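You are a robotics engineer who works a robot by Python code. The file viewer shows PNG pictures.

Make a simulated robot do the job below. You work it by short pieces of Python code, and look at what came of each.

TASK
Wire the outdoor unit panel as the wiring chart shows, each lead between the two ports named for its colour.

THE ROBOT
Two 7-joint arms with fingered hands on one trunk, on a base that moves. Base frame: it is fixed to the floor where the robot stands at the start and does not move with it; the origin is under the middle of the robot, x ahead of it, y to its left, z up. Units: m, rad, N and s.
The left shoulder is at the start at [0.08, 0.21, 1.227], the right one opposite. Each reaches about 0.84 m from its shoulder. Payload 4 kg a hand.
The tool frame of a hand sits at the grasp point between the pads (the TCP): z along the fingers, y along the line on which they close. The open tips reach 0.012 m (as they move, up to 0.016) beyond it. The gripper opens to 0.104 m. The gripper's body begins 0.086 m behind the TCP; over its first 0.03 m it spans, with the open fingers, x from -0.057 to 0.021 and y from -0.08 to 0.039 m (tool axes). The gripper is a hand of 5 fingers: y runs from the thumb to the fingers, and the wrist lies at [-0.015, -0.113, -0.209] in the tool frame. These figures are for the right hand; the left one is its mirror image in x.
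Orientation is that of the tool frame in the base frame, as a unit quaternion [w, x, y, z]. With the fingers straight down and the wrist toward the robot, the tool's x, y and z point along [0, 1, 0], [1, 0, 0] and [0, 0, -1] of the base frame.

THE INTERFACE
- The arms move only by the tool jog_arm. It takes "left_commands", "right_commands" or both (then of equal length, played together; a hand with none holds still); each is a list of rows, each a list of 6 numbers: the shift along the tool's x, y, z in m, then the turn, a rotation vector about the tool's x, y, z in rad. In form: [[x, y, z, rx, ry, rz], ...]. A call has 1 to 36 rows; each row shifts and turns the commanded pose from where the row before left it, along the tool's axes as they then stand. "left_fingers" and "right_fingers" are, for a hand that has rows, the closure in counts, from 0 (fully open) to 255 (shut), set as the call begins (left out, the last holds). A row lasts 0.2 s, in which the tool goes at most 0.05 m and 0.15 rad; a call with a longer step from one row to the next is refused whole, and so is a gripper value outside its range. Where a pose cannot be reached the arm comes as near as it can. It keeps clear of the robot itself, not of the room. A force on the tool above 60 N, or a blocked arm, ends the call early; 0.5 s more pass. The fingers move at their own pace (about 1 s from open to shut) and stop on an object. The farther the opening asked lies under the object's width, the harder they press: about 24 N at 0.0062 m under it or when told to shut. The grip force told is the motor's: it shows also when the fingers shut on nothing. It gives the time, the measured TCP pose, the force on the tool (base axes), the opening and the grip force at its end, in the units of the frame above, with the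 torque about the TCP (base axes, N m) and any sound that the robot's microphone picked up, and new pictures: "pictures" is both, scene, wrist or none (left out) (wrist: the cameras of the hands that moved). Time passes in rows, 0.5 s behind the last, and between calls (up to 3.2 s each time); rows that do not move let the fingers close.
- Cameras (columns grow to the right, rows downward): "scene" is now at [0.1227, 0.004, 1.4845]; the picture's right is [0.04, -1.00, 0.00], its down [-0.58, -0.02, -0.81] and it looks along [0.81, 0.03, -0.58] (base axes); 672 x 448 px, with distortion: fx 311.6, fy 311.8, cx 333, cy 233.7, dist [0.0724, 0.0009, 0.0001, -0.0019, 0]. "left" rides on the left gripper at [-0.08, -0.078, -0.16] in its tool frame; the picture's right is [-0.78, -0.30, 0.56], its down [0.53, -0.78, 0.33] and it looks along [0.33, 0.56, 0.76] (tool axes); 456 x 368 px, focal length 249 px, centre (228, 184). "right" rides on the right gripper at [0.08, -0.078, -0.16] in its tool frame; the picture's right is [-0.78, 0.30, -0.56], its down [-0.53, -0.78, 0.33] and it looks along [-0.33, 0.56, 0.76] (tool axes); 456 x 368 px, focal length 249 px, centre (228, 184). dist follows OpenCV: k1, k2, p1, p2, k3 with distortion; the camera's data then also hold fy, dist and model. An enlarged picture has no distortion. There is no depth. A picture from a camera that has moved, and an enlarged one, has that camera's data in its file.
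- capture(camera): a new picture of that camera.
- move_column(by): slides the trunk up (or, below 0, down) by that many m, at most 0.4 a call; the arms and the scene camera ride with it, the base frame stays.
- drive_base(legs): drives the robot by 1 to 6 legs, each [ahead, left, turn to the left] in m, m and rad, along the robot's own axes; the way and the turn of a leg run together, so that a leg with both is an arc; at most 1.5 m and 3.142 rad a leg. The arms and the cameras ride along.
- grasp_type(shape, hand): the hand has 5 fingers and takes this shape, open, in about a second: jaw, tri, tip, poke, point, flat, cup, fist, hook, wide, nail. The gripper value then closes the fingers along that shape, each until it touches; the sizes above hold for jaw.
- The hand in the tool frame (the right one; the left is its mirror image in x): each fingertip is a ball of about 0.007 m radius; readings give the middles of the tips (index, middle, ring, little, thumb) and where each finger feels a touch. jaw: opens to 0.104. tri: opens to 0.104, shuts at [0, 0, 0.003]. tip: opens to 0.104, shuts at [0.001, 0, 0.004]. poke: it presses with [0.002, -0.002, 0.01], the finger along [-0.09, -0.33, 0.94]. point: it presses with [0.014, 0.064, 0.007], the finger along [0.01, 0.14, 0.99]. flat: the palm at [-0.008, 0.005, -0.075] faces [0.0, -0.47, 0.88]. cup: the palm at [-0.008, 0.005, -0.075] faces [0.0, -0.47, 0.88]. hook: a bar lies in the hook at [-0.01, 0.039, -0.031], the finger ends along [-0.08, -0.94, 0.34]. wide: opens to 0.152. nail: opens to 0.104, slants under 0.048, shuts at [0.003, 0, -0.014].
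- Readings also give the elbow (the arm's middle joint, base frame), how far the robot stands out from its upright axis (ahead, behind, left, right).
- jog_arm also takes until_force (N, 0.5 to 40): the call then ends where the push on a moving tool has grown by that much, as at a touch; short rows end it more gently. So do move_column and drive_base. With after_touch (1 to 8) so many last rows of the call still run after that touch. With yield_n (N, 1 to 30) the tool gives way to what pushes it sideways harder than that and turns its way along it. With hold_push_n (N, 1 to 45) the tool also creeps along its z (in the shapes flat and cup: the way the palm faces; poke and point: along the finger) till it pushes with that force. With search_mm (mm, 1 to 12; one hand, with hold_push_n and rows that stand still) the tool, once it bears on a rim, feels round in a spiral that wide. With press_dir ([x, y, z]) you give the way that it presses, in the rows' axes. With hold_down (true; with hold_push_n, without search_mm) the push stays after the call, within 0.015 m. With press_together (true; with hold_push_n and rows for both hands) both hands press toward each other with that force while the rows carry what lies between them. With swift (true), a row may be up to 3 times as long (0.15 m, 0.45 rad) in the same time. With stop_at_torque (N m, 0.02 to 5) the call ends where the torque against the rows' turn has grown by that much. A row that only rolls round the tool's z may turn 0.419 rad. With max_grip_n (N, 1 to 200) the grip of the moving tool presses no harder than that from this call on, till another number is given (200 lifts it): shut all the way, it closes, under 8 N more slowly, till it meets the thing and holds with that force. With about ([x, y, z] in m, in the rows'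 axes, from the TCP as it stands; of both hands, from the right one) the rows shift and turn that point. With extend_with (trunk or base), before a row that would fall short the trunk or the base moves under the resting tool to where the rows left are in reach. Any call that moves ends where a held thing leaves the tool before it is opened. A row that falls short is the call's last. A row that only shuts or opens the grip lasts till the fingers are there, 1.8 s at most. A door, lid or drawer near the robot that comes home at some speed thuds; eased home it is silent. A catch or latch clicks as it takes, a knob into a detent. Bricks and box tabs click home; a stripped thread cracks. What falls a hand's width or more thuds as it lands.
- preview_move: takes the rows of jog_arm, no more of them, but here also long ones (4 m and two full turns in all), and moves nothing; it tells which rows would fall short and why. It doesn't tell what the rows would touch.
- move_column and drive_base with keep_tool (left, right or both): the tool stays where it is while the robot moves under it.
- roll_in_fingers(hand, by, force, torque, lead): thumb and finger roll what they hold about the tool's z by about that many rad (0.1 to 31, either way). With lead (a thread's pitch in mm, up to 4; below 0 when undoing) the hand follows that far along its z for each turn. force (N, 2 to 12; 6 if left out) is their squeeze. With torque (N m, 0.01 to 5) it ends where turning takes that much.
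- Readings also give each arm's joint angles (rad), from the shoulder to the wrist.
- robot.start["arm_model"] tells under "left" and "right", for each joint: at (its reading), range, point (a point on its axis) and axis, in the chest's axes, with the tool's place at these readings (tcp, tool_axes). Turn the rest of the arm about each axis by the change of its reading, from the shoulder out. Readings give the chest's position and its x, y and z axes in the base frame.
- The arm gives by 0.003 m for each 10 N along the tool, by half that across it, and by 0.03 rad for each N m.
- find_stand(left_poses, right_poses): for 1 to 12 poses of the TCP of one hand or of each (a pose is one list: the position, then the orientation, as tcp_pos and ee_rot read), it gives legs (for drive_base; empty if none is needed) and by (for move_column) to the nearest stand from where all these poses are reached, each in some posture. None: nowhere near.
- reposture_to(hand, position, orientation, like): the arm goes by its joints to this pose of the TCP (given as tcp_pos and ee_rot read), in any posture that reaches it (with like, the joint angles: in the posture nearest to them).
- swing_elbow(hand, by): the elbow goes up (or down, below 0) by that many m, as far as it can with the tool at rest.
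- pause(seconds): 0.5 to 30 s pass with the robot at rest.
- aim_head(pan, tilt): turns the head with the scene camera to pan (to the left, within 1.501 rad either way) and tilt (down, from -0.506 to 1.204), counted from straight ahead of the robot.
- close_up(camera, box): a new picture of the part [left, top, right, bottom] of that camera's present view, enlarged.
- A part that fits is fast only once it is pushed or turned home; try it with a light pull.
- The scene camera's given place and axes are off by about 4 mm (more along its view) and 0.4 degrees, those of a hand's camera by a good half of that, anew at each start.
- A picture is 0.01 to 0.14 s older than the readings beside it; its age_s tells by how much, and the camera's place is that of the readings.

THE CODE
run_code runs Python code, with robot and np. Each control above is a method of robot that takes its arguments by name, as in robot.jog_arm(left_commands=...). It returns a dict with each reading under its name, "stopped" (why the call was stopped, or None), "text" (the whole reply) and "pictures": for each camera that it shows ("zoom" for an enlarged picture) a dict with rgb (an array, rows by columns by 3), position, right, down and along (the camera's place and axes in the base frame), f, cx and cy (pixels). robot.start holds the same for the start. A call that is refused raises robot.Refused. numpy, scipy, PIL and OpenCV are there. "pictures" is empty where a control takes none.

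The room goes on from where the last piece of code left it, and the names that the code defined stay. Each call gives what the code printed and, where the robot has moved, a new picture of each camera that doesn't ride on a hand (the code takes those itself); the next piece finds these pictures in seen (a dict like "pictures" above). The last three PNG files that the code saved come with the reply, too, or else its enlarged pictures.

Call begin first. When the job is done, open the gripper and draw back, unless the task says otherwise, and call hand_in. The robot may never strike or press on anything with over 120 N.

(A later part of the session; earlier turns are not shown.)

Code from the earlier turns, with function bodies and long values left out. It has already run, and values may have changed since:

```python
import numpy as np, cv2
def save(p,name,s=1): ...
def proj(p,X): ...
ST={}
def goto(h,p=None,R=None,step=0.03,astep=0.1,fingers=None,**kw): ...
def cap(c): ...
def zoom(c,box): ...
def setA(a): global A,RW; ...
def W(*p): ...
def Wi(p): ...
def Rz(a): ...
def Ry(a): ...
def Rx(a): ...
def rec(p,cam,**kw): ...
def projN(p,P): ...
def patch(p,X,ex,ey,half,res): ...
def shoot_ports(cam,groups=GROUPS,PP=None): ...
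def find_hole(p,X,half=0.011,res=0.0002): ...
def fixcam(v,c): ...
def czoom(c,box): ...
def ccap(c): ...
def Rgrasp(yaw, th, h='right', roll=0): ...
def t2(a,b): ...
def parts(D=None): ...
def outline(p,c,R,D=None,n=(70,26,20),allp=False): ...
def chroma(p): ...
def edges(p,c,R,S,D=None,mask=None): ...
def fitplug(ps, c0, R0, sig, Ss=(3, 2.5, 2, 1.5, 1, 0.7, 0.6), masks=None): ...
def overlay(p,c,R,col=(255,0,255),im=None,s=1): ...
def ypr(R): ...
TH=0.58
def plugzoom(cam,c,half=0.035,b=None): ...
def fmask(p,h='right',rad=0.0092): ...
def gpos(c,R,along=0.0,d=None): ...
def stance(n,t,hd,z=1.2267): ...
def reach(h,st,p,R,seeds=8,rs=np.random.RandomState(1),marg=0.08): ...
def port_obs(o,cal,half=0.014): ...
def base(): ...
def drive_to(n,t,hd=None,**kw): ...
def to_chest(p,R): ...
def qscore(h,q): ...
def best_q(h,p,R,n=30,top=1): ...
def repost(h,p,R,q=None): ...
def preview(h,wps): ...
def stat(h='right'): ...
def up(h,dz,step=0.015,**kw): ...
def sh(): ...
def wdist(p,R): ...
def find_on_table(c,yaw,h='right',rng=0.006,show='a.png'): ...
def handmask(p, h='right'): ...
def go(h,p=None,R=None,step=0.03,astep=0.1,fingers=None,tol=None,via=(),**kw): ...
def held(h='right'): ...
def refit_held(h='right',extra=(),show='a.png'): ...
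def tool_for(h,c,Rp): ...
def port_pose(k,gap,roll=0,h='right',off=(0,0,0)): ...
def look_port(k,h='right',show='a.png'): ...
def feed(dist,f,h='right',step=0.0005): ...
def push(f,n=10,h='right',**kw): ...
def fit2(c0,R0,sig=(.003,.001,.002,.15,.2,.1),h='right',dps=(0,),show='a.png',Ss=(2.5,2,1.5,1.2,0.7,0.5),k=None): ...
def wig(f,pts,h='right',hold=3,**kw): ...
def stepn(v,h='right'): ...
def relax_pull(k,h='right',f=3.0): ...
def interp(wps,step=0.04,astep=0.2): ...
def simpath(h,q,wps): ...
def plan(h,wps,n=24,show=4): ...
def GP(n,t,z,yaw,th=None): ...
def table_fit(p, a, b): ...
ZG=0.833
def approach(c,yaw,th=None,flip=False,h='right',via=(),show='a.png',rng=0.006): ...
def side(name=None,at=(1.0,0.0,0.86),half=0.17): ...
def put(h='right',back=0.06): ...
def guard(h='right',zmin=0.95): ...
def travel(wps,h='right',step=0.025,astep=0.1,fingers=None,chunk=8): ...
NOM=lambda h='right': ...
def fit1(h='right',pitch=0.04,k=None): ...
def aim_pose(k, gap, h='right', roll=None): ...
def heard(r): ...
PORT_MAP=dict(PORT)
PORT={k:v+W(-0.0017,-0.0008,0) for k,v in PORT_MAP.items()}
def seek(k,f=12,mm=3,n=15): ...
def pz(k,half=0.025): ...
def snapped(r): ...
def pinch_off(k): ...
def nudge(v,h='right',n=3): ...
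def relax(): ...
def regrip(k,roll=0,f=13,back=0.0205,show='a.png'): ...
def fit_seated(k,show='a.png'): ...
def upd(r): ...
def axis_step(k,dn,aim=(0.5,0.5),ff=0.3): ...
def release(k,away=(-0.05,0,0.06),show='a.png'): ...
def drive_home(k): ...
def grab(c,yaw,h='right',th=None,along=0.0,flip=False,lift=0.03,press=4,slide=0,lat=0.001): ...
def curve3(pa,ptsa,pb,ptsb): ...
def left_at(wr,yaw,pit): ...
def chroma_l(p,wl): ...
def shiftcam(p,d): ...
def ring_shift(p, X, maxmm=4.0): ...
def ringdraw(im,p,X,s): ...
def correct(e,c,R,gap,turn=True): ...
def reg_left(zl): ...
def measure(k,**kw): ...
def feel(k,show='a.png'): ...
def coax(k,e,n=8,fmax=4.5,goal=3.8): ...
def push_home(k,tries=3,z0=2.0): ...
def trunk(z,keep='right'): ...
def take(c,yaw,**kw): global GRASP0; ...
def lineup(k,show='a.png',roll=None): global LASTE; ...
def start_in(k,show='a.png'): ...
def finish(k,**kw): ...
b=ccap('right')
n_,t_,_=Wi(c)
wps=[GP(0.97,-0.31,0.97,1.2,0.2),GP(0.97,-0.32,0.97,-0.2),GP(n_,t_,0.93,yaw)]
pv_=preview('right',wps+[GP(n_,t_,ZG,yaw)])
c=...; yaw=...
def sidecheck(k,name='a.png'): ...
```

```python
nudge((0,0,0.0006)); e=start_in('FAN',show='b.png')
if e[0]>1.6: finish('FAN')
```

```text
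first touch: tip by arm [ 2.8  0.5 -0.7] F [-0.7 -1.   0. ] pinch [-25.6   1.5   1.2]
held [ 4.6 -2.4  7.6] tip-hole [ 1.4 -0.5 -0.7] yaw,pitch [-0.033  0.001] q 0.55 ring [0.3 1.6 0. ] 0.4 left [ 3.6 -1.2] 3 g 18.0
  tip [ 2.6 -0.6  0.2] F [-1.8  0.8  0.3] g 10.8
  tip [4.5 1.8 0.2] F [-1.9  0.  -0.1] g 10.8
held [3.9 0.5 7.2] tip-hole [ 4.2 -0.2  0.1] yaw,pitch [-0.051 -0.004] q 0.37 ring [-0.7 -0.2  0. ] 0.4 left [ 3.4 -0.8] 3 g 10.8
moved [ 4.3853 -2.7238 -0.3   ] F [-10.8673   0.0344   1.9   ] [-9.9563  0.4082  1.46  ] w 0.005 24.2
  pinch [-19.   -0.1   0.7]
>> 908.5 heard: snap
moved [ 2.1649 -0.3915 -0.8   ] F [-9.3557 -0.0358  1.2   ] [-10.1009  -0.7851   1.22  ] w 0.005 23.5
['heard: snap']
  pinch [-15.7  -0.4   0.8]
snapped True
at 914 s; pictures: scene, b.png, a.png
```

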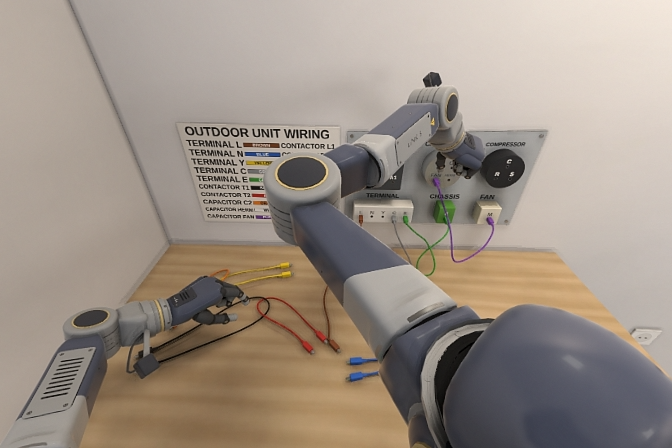

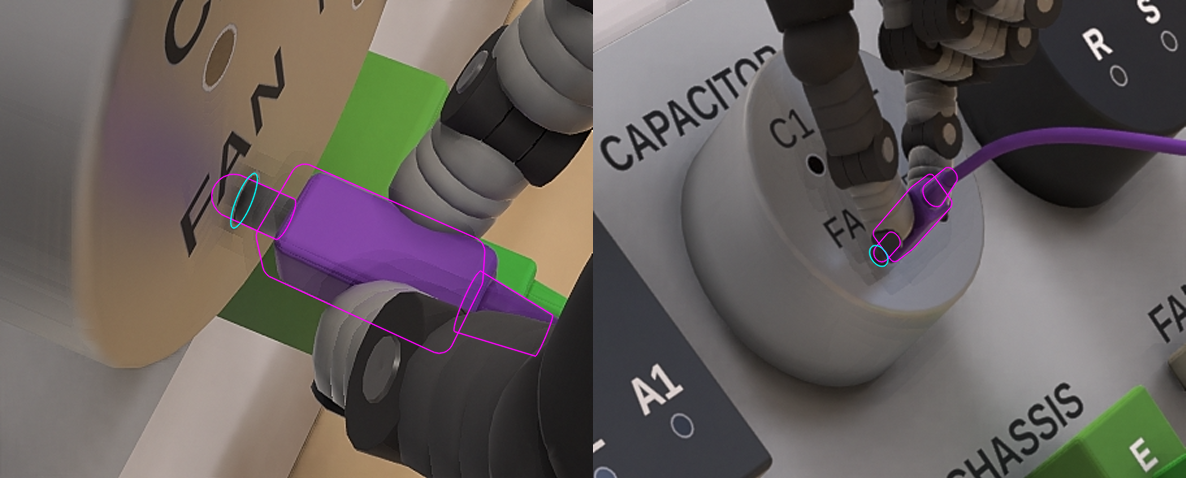

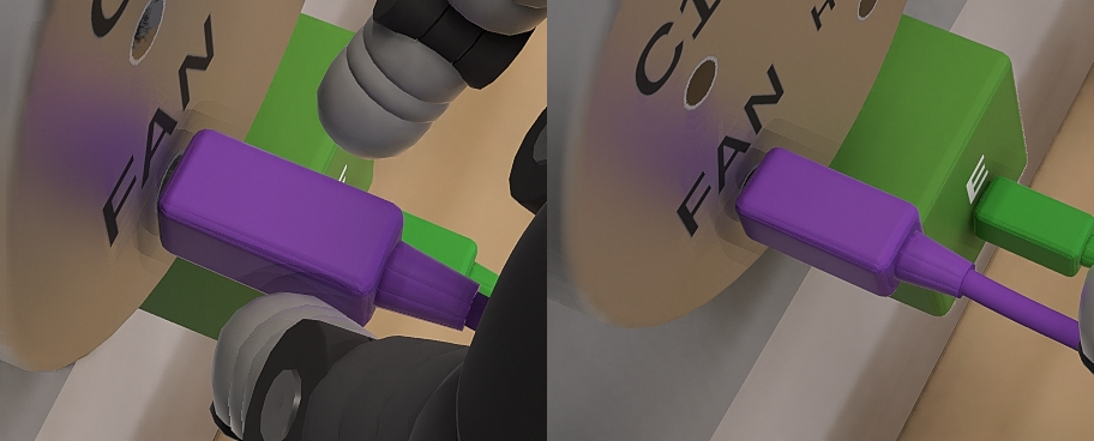

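```python
import glob, os
fs=sorted(glob.glob('lib*.py'),key=os.path.getmtime); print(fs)
src={}
import ast
for f in fs:
    t=open(f).read()
    try:
        for n in ast.parse(t).body:
            if isinstance(n,ast.FunctionDef): src[n.name]=ast.get_source_segment(t,n)
    except Exception as ex: print(f,ex)
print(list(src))
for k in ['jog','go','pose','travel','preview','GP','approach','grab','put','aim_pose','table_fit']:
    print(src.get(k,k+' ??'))
```

```text
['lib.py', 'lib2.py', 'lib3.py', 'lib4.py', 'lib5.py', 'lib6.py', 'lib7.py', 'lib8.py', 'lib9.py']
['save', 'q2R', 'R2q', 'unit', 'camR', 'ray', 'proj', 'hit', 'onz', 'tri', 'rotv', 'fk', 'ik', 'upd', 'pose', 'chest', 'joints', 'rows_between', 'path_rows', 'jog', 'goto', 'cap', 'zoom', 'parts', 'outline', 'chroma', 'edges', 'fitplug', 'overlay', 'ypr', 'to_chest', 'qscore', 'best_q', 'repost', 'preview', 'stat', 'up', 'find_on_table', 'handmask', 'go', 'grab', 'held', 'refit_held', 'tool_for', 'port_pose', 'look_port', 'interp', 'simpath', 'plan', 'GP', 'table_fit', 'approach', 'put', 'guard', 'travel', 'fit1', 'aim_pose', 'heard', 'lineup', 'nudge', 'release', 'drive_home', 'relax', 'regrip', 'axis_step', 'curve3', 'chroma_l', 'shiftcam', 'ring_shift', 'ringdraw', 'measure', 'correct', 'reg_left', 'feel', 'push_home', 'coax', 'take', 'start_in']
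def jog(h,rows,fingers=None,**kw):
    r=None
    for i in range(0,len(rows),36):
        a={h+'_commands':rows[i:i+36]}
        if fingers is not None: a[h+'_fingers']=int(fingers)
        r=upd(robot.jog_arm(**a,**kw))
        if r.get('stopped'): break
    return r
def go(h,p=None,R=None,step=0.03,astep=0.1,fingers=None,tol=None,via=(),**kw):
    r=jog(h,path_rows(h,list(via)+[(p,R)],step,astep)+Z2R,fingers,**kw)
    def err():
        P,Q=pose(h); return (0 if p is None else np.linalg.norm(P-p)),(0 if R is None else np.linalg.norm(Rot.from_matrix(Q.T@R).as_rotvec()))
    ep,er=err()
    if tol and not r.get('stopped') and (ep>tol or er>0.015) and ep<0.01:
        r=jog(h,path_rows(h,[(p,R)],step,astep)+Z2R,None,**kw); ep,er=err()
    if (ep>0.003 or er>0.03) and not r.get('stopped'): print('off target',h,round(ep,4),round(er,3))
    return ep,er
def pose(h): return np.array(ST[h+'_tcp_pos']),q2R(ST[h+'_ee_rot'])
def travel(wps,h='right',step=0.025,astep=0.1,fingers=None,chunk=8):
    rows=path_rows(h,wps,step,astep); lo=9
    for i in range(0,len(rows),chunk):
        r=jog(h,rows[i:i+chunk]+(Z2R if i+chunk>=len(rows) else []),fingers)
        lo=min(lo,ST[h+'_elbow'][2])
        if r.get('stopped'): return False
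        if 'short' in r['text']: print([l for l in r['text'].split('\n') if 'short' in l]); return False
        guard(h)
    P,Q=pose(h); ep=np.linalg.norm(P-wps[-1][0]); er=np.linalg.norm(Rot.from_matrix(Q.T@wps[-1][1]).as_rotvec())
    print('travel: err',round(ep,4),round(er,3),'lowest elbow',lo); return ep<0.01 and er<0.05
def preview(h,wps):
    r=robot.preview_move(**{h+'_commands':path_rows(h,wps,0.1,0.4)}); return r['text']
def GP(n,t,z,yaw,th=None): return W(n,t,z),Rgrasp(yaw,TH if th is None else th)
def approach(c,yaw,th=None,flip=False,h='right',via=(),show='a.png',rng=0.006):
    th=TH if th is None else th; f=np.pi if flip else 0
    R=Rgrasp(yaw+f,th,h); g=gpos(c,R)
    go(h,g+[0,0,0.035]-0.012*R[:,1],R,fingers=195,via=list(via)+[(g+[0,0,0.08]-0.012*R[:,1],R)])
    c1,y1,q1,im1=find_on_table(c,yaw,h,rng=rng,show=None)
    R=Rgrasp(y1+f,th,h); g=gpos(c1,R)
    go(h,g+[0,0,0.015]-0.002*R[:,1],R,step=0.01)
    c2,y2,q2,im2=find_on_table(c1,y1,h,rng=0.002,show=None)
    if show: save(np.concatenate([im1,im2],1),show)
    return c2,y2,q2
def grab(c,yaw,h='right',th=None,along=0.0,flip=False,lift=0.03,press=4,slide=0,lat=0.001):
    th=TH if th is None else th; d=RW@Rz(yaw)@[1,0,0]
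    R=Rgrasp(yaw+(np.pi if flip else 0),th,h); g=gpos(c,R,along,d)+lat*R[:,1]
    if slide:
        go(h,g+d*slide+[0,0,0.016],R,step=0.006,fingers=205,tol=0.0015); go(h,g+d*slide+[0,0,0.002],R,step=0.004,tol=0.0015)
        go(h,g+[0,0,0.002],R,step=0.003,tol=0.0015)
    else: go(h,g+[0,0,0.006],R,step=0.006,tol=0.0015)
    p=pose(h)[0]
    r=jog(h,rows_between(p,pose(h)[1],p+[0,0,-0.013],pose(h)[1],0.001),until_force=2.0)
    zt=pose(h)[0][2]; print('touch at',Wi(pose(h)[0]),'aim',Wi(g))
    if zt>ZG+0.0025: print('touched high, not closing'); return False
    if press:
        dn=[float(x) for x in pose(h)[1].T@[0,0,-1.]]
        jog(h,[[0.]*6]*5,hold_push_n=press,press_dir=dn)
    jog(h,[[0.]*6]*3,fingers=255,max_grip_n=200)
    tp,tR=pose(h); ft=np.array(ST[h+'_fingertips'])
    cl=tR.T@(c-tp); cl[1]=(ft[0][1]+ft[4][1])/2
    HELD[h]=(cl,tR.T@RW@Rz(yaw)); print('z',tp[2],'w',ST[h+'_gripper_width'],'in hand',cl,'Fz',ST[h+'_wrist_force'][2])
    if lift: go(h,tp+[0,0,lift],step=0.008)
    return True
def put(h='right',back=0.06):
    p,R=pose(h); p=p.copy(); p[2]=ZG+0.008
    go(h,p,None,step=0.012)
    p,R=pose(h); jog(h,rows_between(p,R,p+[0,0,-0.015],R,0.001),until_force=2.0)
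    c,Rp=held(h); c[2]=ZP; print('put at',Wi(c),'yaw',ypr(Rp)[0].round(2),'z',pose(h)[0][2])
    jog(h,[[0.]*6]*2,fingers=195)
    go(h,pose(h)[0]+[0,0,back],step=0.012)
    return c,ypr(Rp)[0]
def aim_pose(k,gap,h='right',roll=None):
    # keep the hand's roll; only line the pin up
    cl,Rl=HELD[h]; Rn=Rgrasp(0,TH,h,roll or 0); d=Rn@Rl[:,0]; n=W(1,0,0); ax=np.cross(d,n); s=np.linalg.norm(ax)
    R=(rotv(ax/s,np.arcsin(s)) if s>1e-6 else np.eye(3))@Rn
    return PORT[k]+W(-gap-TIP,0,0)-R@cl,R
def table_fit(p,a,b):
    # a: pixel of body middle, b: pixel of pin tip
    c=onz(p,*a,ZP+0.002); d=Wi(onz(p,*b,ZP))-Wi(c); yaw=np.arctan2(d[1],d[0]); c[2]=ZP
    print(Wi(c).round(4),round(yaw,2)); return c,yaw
at 914 s; pictures: none, as the robot has not moved
```

```python
stat(); stat('left'); print(base())
z=plugzoom('right',PORT['FAN']+W(-0.012,0,0),0.03); zl=plugzoom('left',PORT['FAN']+W(-0.012,0,0),0.04)
save(np.concatenate([z['rgb'],zl['rgb']],1),'a.png',1.5)
b=ccap('scene'); save(b,'b.png',2)
bl=ccap('left'); save(bl,'c.png',2)
```

```text
tcp [ 1.1322 -0.1752  1.1428] q [ 0.27  1.78  1.45  1.14 -1.89 -0.94  1.06] elbow [0.772 0.123 1.257] w 0.0188 F 0.0 t 914.4
tcp [0.8861 0.2931 0.9197] q [-0.41  1.09  0.08  0.33  1.29 -1.21 -1.65] elbow [0.47  0.351 1.041] w 0.0243 F 0.0 t 914.4
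(array([0.3244, 0.0596]), np.float64(0.7740208486856424))
at 914 s; pictures: a.png, b.png, c.png
```

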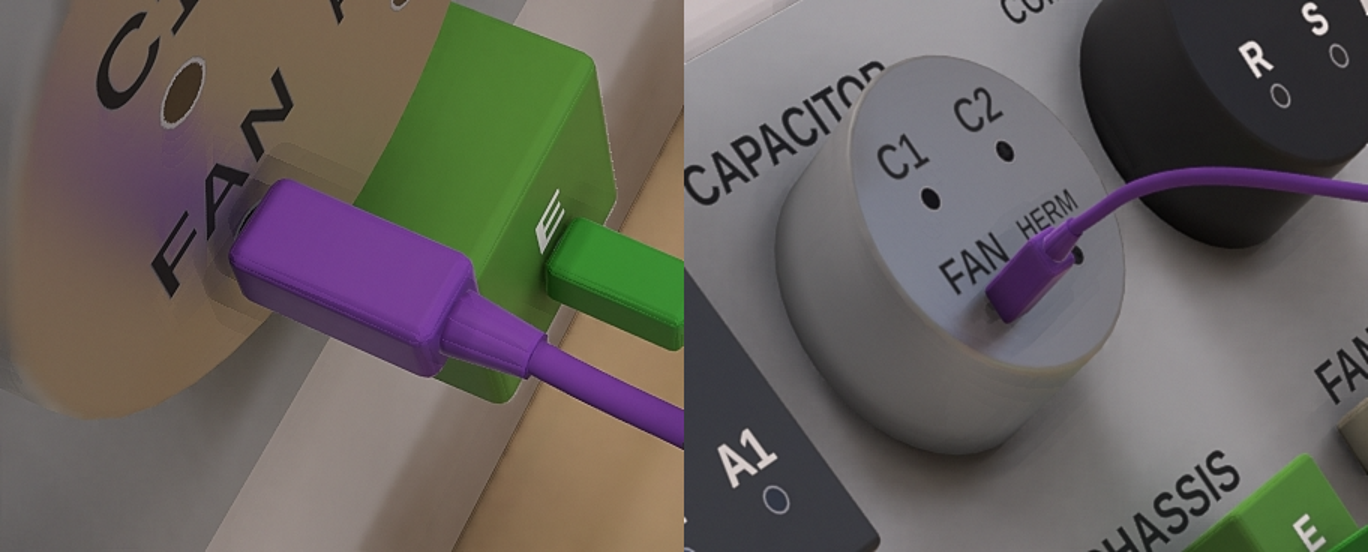

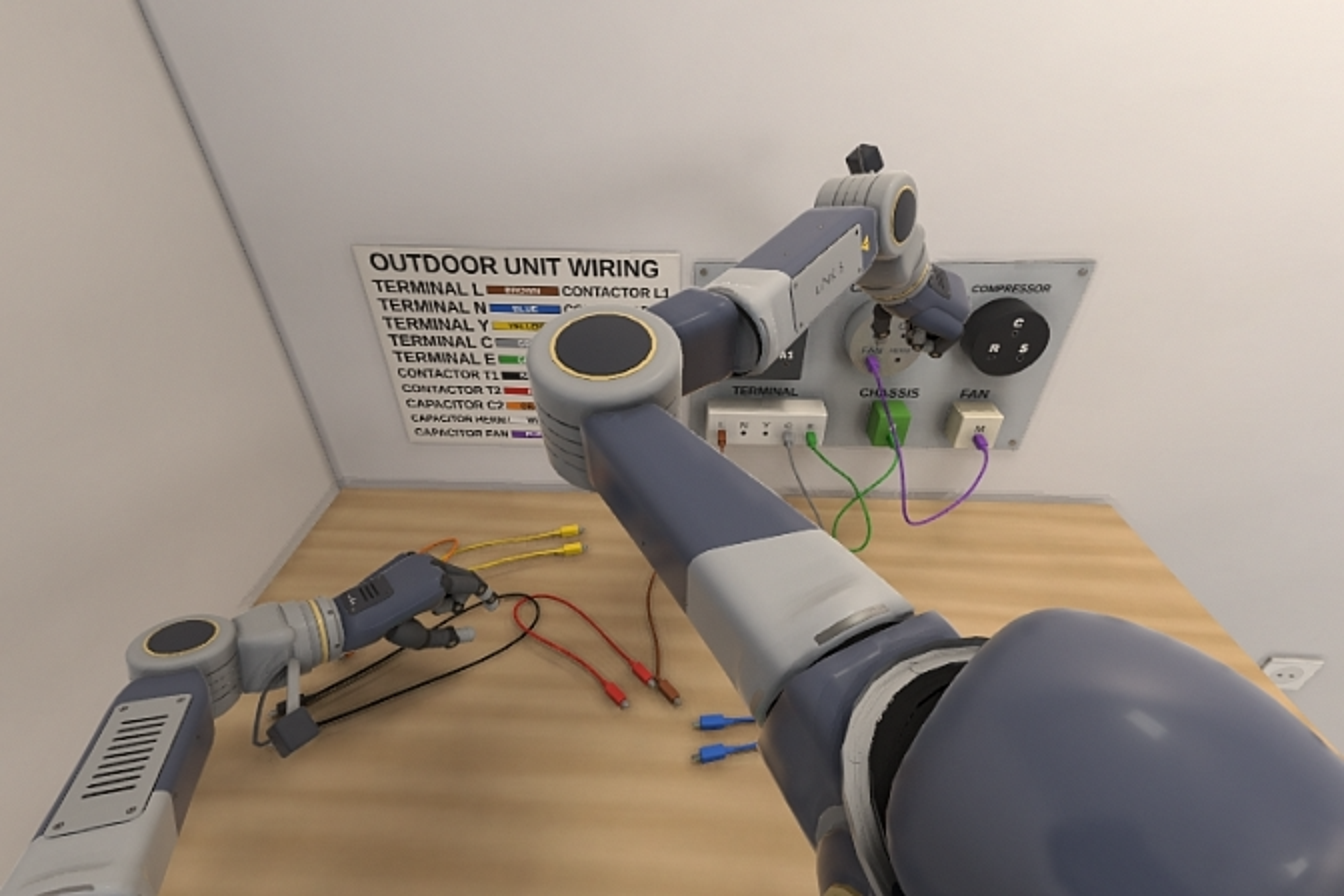

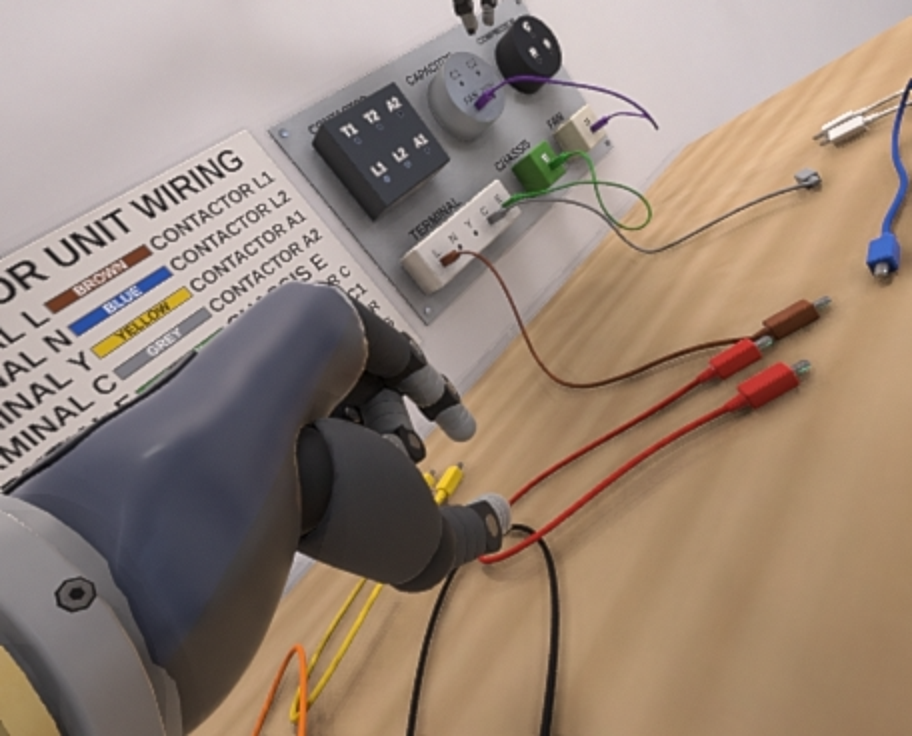

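```python
try: print(fit_seated('FAN'))
except Exception as ex: print(ex)
Rg=Rgrasp(0,TH+0.03,'right',0); g=PORT['FAN']+W(-0.0205,0,0)-Rg@[0.0005,-0.001,0.003]
go('right',g+W(-0.008,0,0.018),Rg,step=0.012)
ok=regrip('FAN',show='b.png'); print(ok, pinch_off('FAN'), Wi(ST['right_wrist_force']))
```

```text
FAN [-13.3  -0.6  -0.6] [-0.016  0.009 -0.029] 0.7755102040816326
(array([1.2044, 0.0422, 1.0787]), array([[ 0.9867, -0.1617, -0.0139],
       [ 0.162 ,  0.9864,  0.0271],
       [ 0.0093, -0.029 ,  0.9995]]))
pinch off [-20.6  -0.7   0.3]
moved [ 2.7825 -0.9097  2.    ] F [-14.8841   0.8623   0.1   ] [-10.7242   0.039    0.11  ] w 0.0048 24.1
False [-18.6951  -1.8116   2.0116] [-14.8841   0.8623   0.1   ]
at 924 s; pictures: scene, a.png, b.png
```

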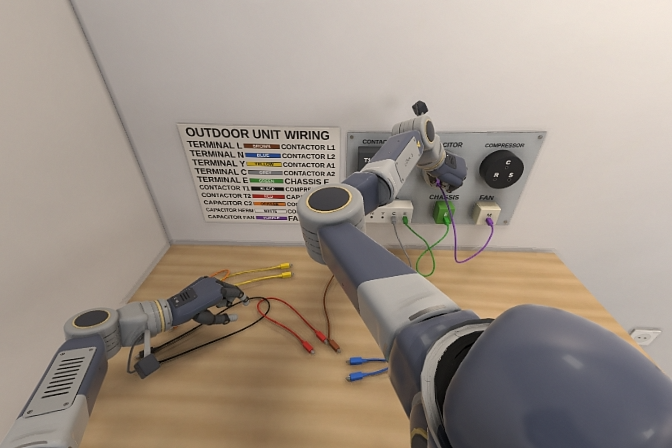

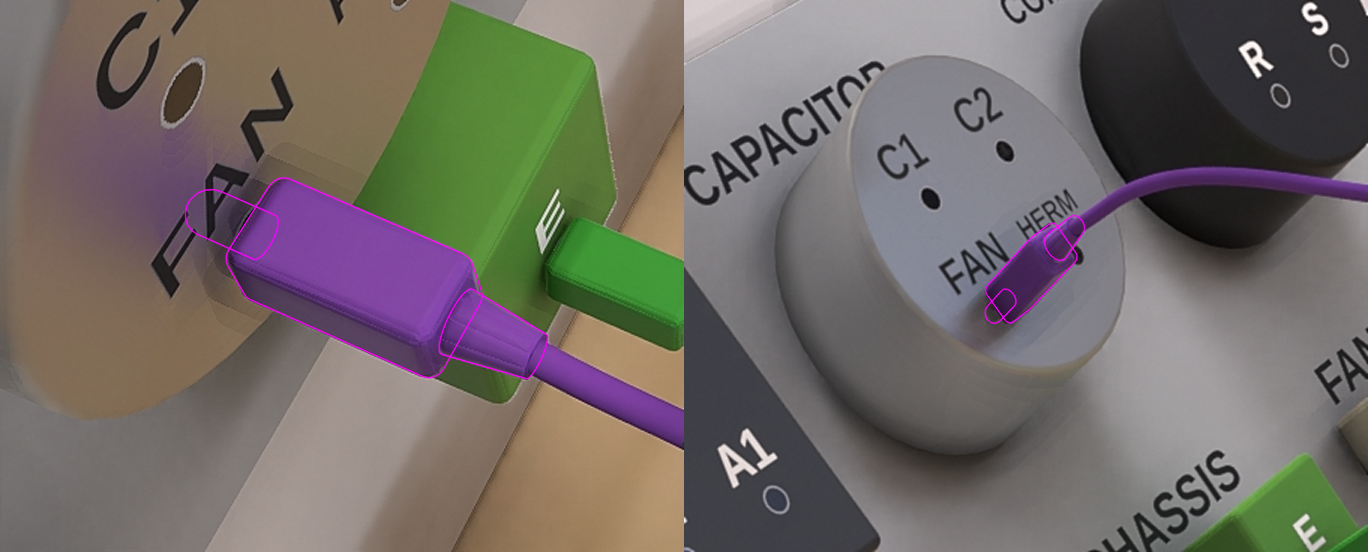

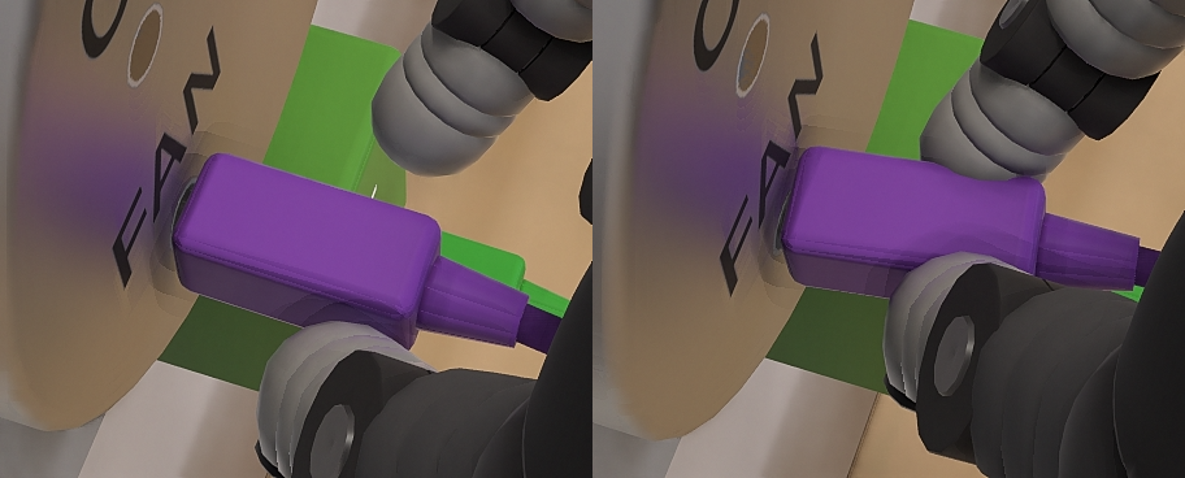

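```python
r=wig(13,[(0.4,-0.3),(0.8,-0.6),(1.2,-0.9),(1.6,-1.2),(2.0,-1.5),(2.3,-1.8)],hold=4); print(pinch_off('FAN'))
a=pz('FAN')['rgb']; save(a,'b.png',1.5)
release('FAN',show='c.png')
print(fit_seated('FAN'))
```

```text
moved [-0.8239  1.0636 -1.7   ] F [-13.4614   0.3002   0.8   ] [-12.8748   0.3974   0.02  ] w 0.0045 24.3
[-18.5145  -0.4472   0.8868]
FAN [-12.7  -0.8  -0.5] [ 0.007 -0.     0.003] 0.7181208053691275
(array([1.205 , 0.0422, 1.0787]), array([[ 0.9829, -0.1844,  0.0007],
       [ 0.1844,  0.9828, -0.0031],
       [-0.0001,  0.0032,  1.    ]]))
at 932 s; pictures: scene, b.png, c.png, a.png
```

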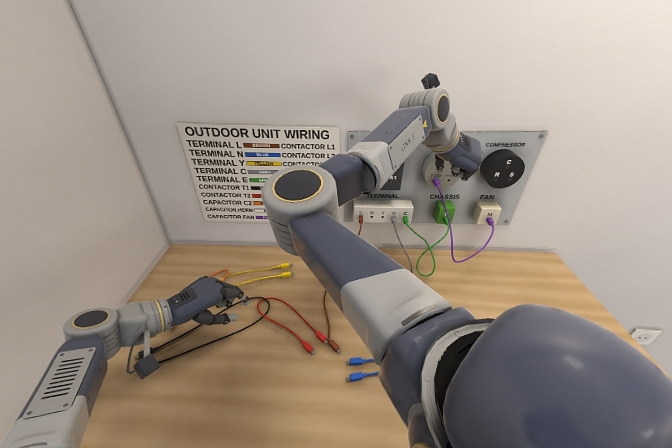

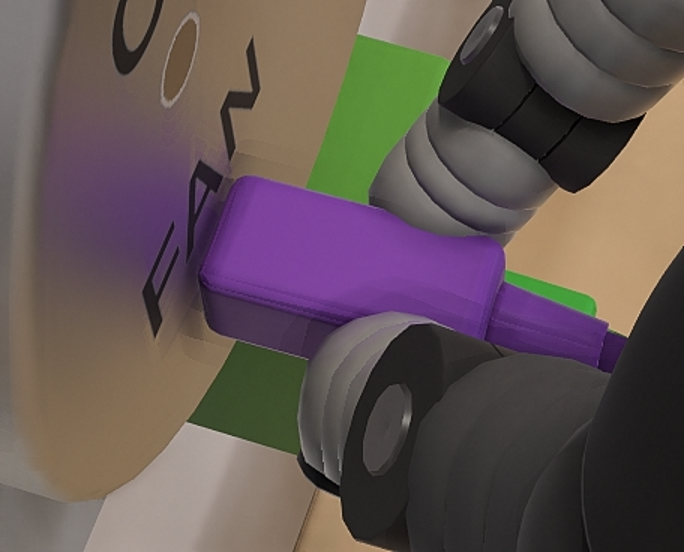

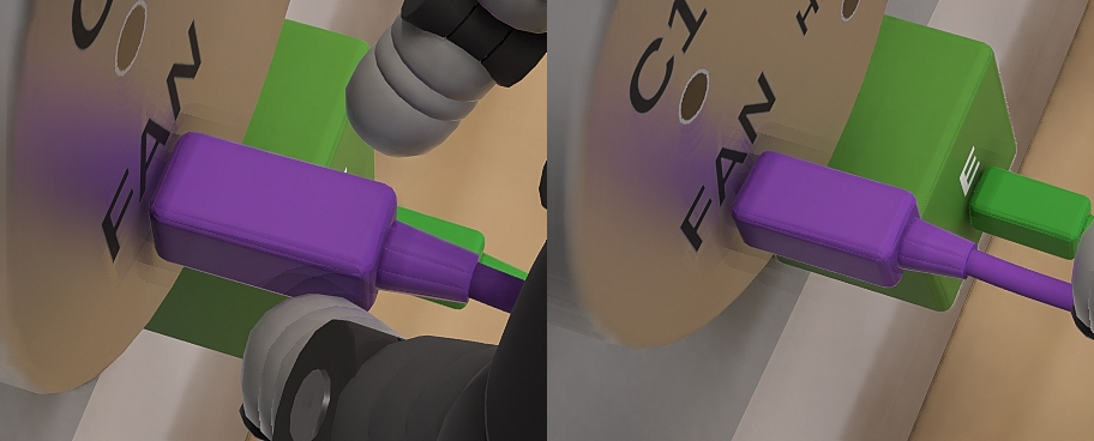

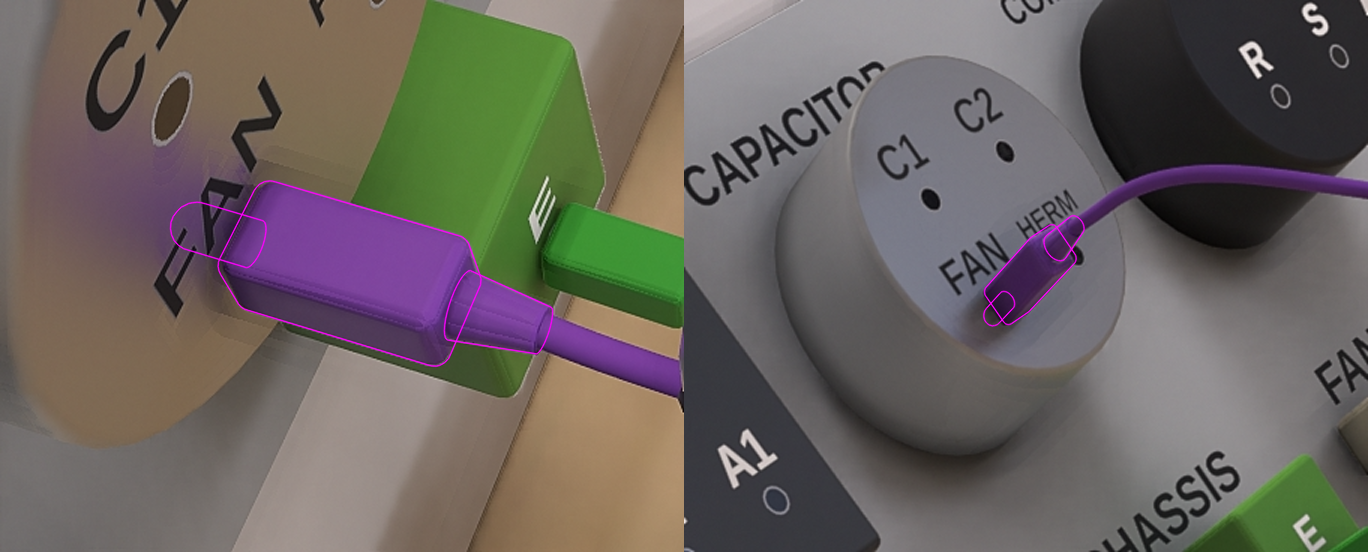

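```python
wps=[GP(1.03,-0.13,1.16,0),GP(0.92,-0.02,1.05,0.5),GP(0.84,0.0,0.97,1.0)]
print(preview('right',wps))
travel(wps); trunk(1.15,keep='both'); stat(); stat('left')
b=ccap('right'); save(b,'a.png',2); bl=ccap('left'); save(bl,'b.png',2)
```

```text
every row is in reach
right fingertips at the last pose, as now bent (base frame): [[0.842, 0.145, 0.965], [0.809, 0.12, 1.003], [0.799, 0.105, 1.001], [0.794, 0.093, 1.0], [0.809, 0.158, 0.966]]
travel: err 0.0025 0.004 lowest elbow 1.1521
chest z 1.1508 left z 0.9222
tcp [0.8411 0.0004 0.9696] q [-0.41  1.52  1.66  2.51 -0.63 -1.42 -0.62] elbow [0.617 0.247 1.136] w 0.0185 F 0.1 t 939.5
tcp [0.8837 0.2927 0.9222] q [-0.41  1.08  0.05  0.49  1.26 -1.25 -1.49] elbow [0.47  0.353 0.995] w 0.0243 F 0.0 t 939.5
at 940 s; pictures: scene, a.png, b.png
```

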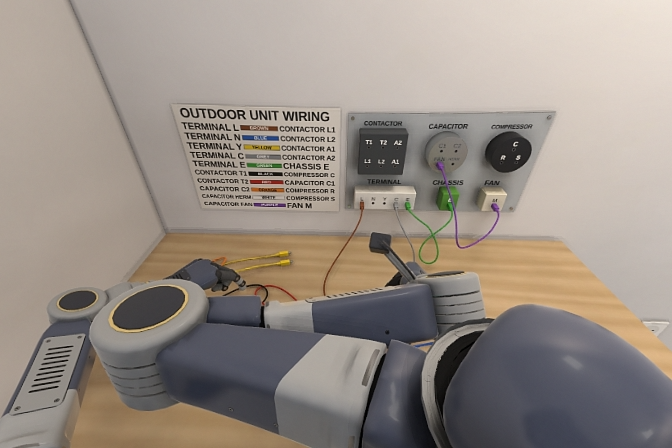

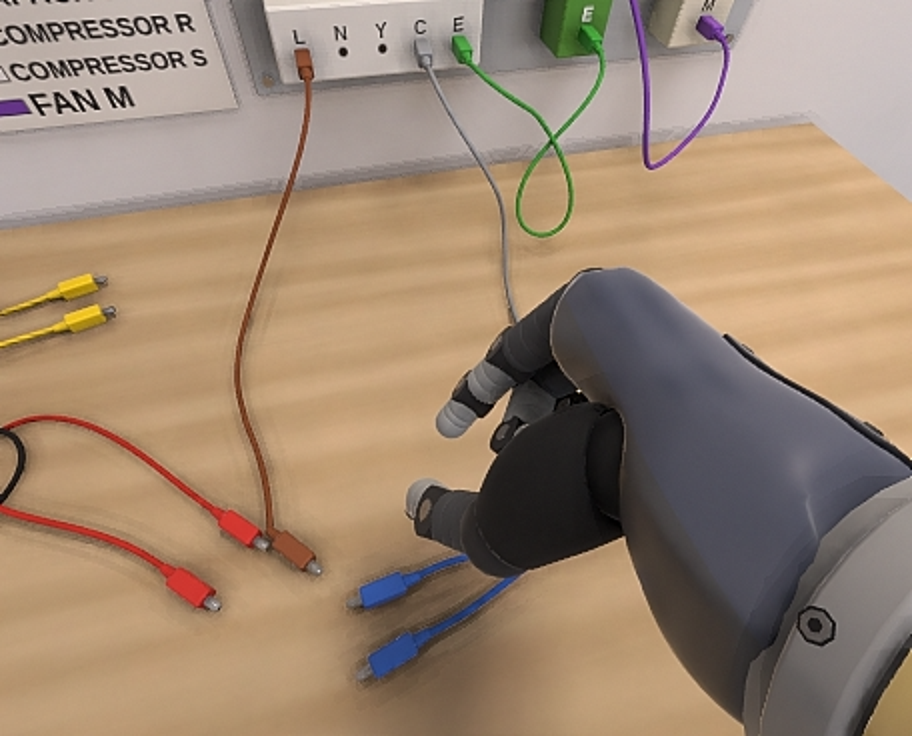

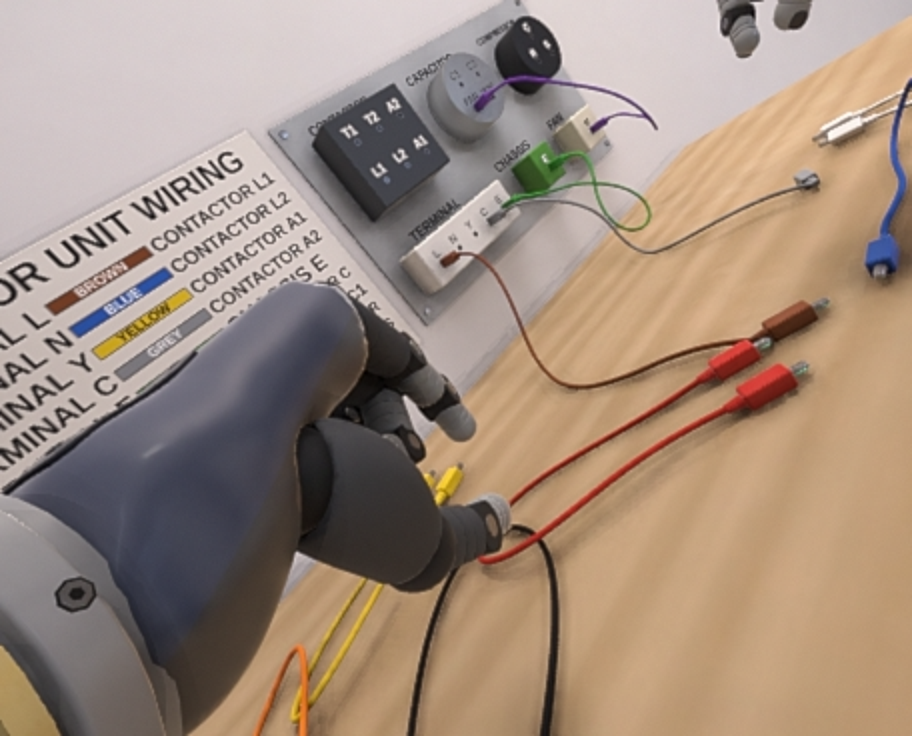

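```python
c1,y1=table_fit(b,(383/2,590/2),(348/2,603/2)); c2,y2=table_fit(b,(393/2,655/2),(359/2,675/2))
z=plugzoom('right',(c1+c2)/2+W(0,-0.02,0),0.06); zl=plugzoom('left',c1+W(0,-0.02,0),0.07)
save(np.concatenate([z['rgb'],zl['rgb']],1),'a.png',1.5)
for c,y in((c1,y1),(c2,y2)):
    p,R=GP(*Wi(c),y); print(wdist(p,R)); 
print(preview('right',[GP(*Wi(c1+[0,0,0.08]),y1),GP(*Wi(c1),y1)]))
```

```text
[0.8296 0.0399 0.8272] 1.63
[0.7953 0.0409 0.8272] 1.78
0.2575856790724413
0.2511983751413983
every row is in reach
right fingertips at the last pose, as now bent (base frame): [[0.824, 0.193, 0.823], [0.812, 0.153, 0.86], [0.813, 0.135, 0.858], [0.815, 0.123, 0.858], [0.79, 0.184, 0.823]]
at 940 s; pictures: scene, a.png
```

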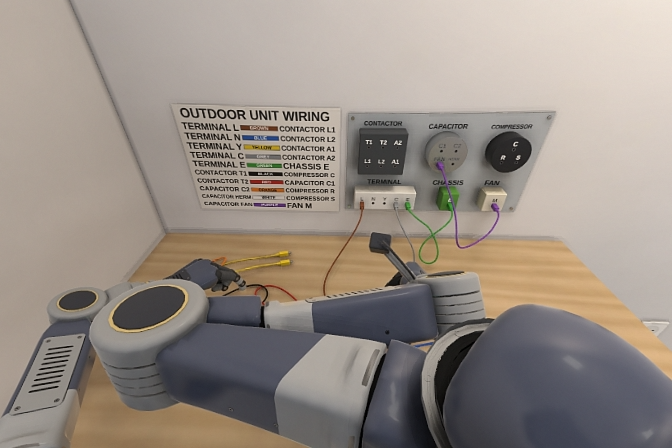

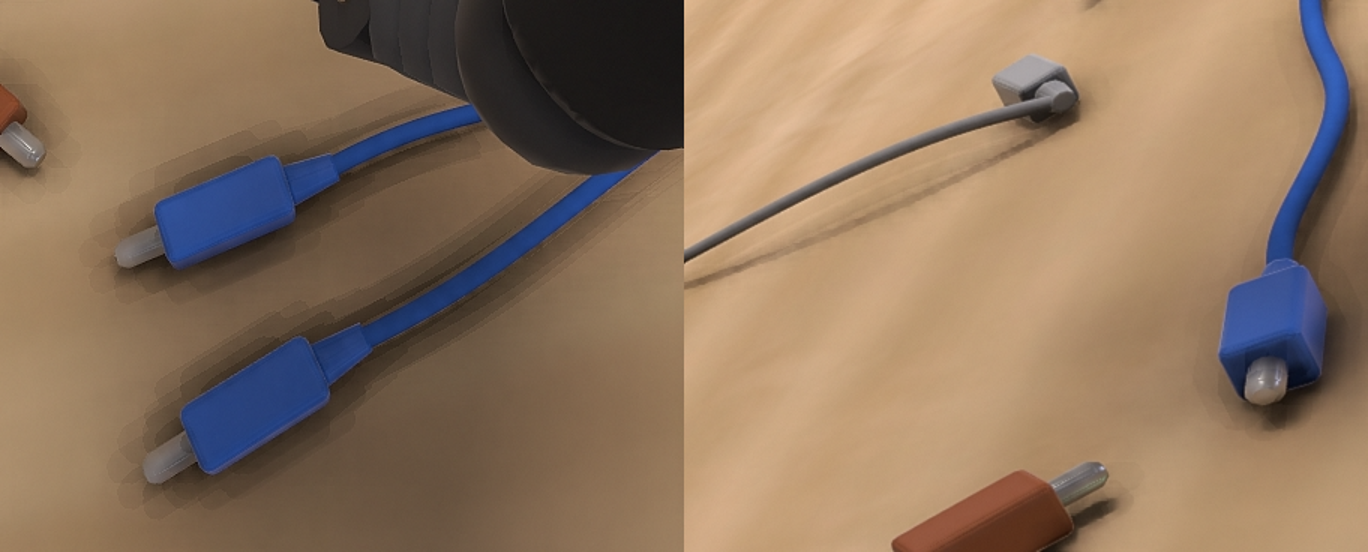

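```python
print(preview('right',[GP(*Wi(c2+[0,0,0.08]),y2),GP(*Wi(c2),y2)]))
ok=travel([GP(*Wi(c2+[0,0,0.10]),y2)]); stat()
if ok:
    c,yaw,q=approach(c2,y2); stat(); print(Wi(c),yaw,q)
bl=ccap('left'); save(bl,'b.png',2)
```

```text
every row is in reach
right fingertips at the last pose, as now bent (base frame): [[0.789, 0.19, 0.823], [0.783, 0.149, 0.861], [0.787, 0.132, 0.859], [0.791, 0.119, 0.858], [0.757, 0.176, 0.824]]
travel: err 0.0017 0.005 lowest elbow 1.1418
tcp [0.7936 0.0409 0.9275] q [-0.01  1.54  1.84  2.33 -0.77 -2.01 -1.48] elbow [0.723 0.188 1.142] w 0.0185 F 0.0 t 941.8
fit [0.795  0.0402 0.8272] yaw 1.813 q 0.8
fit [0.7963 0.0395 0.8271] yaw 1.815 q 0.89
tcp [0.7926 0.0367 0.8477] q [ 0.14  1.49  2.21  2.17 -0.65 -1.83 -1.77] elbow [0.759 0.155 1.141] w 0.0223 F 0.1 t 944.3
[0.7963 0.0395 0.8271] 1.8148574795412955 0.8941176470588236
at 944 s; pictures: scene, a.png, b.png
```

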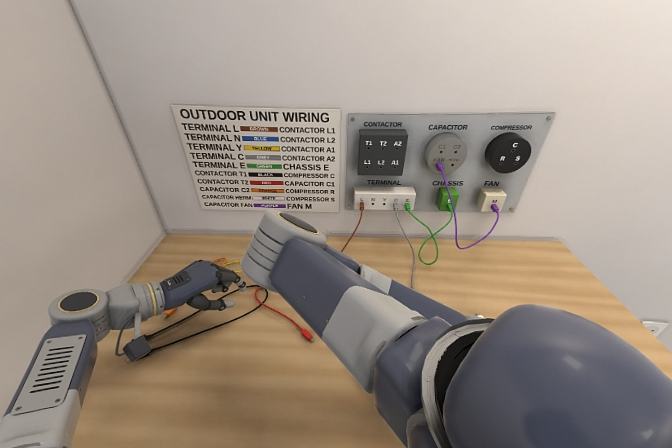

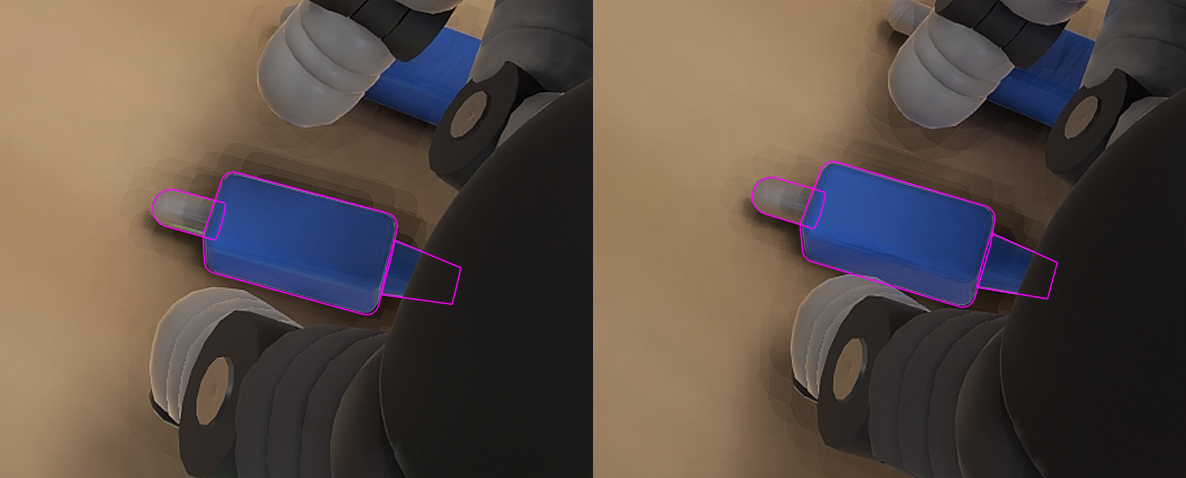

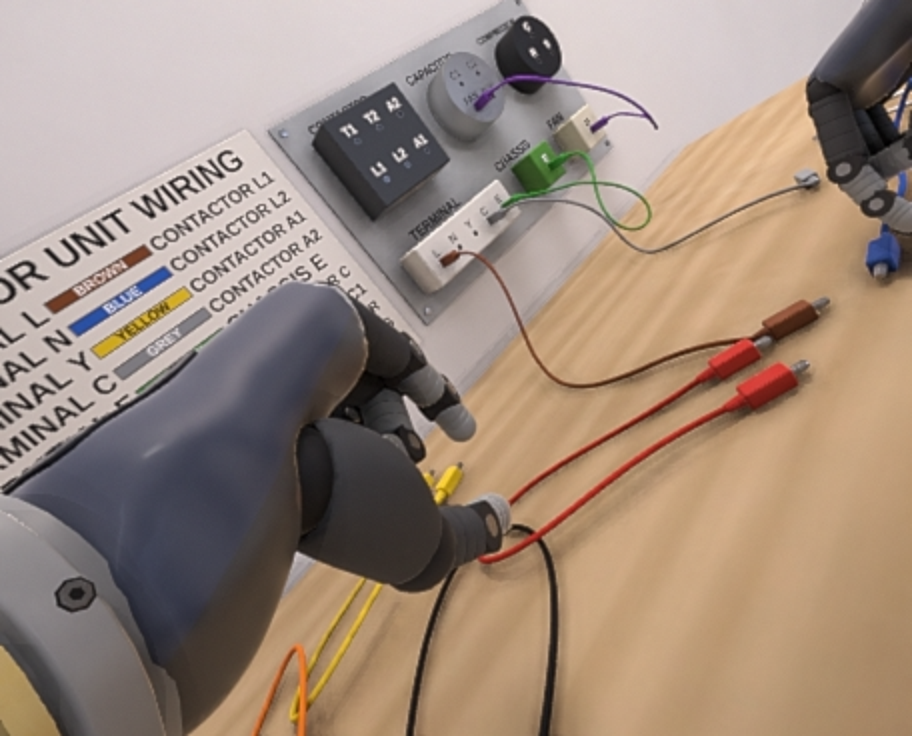

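```python
ok=take(c,yaw)
if ok:
    a=plugzoom('right',held('right')[0],0.04)['rgb']
    ok=travel([GP(0.81,0.06,0.95,1.5),GP(0.88,0.04,1.0,0.8),GP(0.98,0.0,1.01,0.2)]); stat()
    b=ccap('right'); save(b,'a.png',2); bl=ccap('left'); save(bl,'b.png',2)
    save(np.concatenate([a,plugzoom('right',held('right')[0],0.04)['rgb']],1),'c.png')
```

```text
touch at [0.7989 0.0357 0.8324] aim [0.7985 0.0349 0.833 ]
z 0.8319 w 0.0059 in hand [ 0.0011 -0.0014  0.0064] Fz 2.6
off target right 0.0034 0
travel: err 0.0038 0.002 lowest elbow 1.1663
tcp [0.978  0.002  1.0125] q [-0.54  1.63  1.5   1.85 -1.86 -0.8   1.11] elbow [0.58  0.26  1.166] w 0.0062 F 11.1 t 958.2
at 958 s; pictures: scene, a.png, b.png, c.png
```

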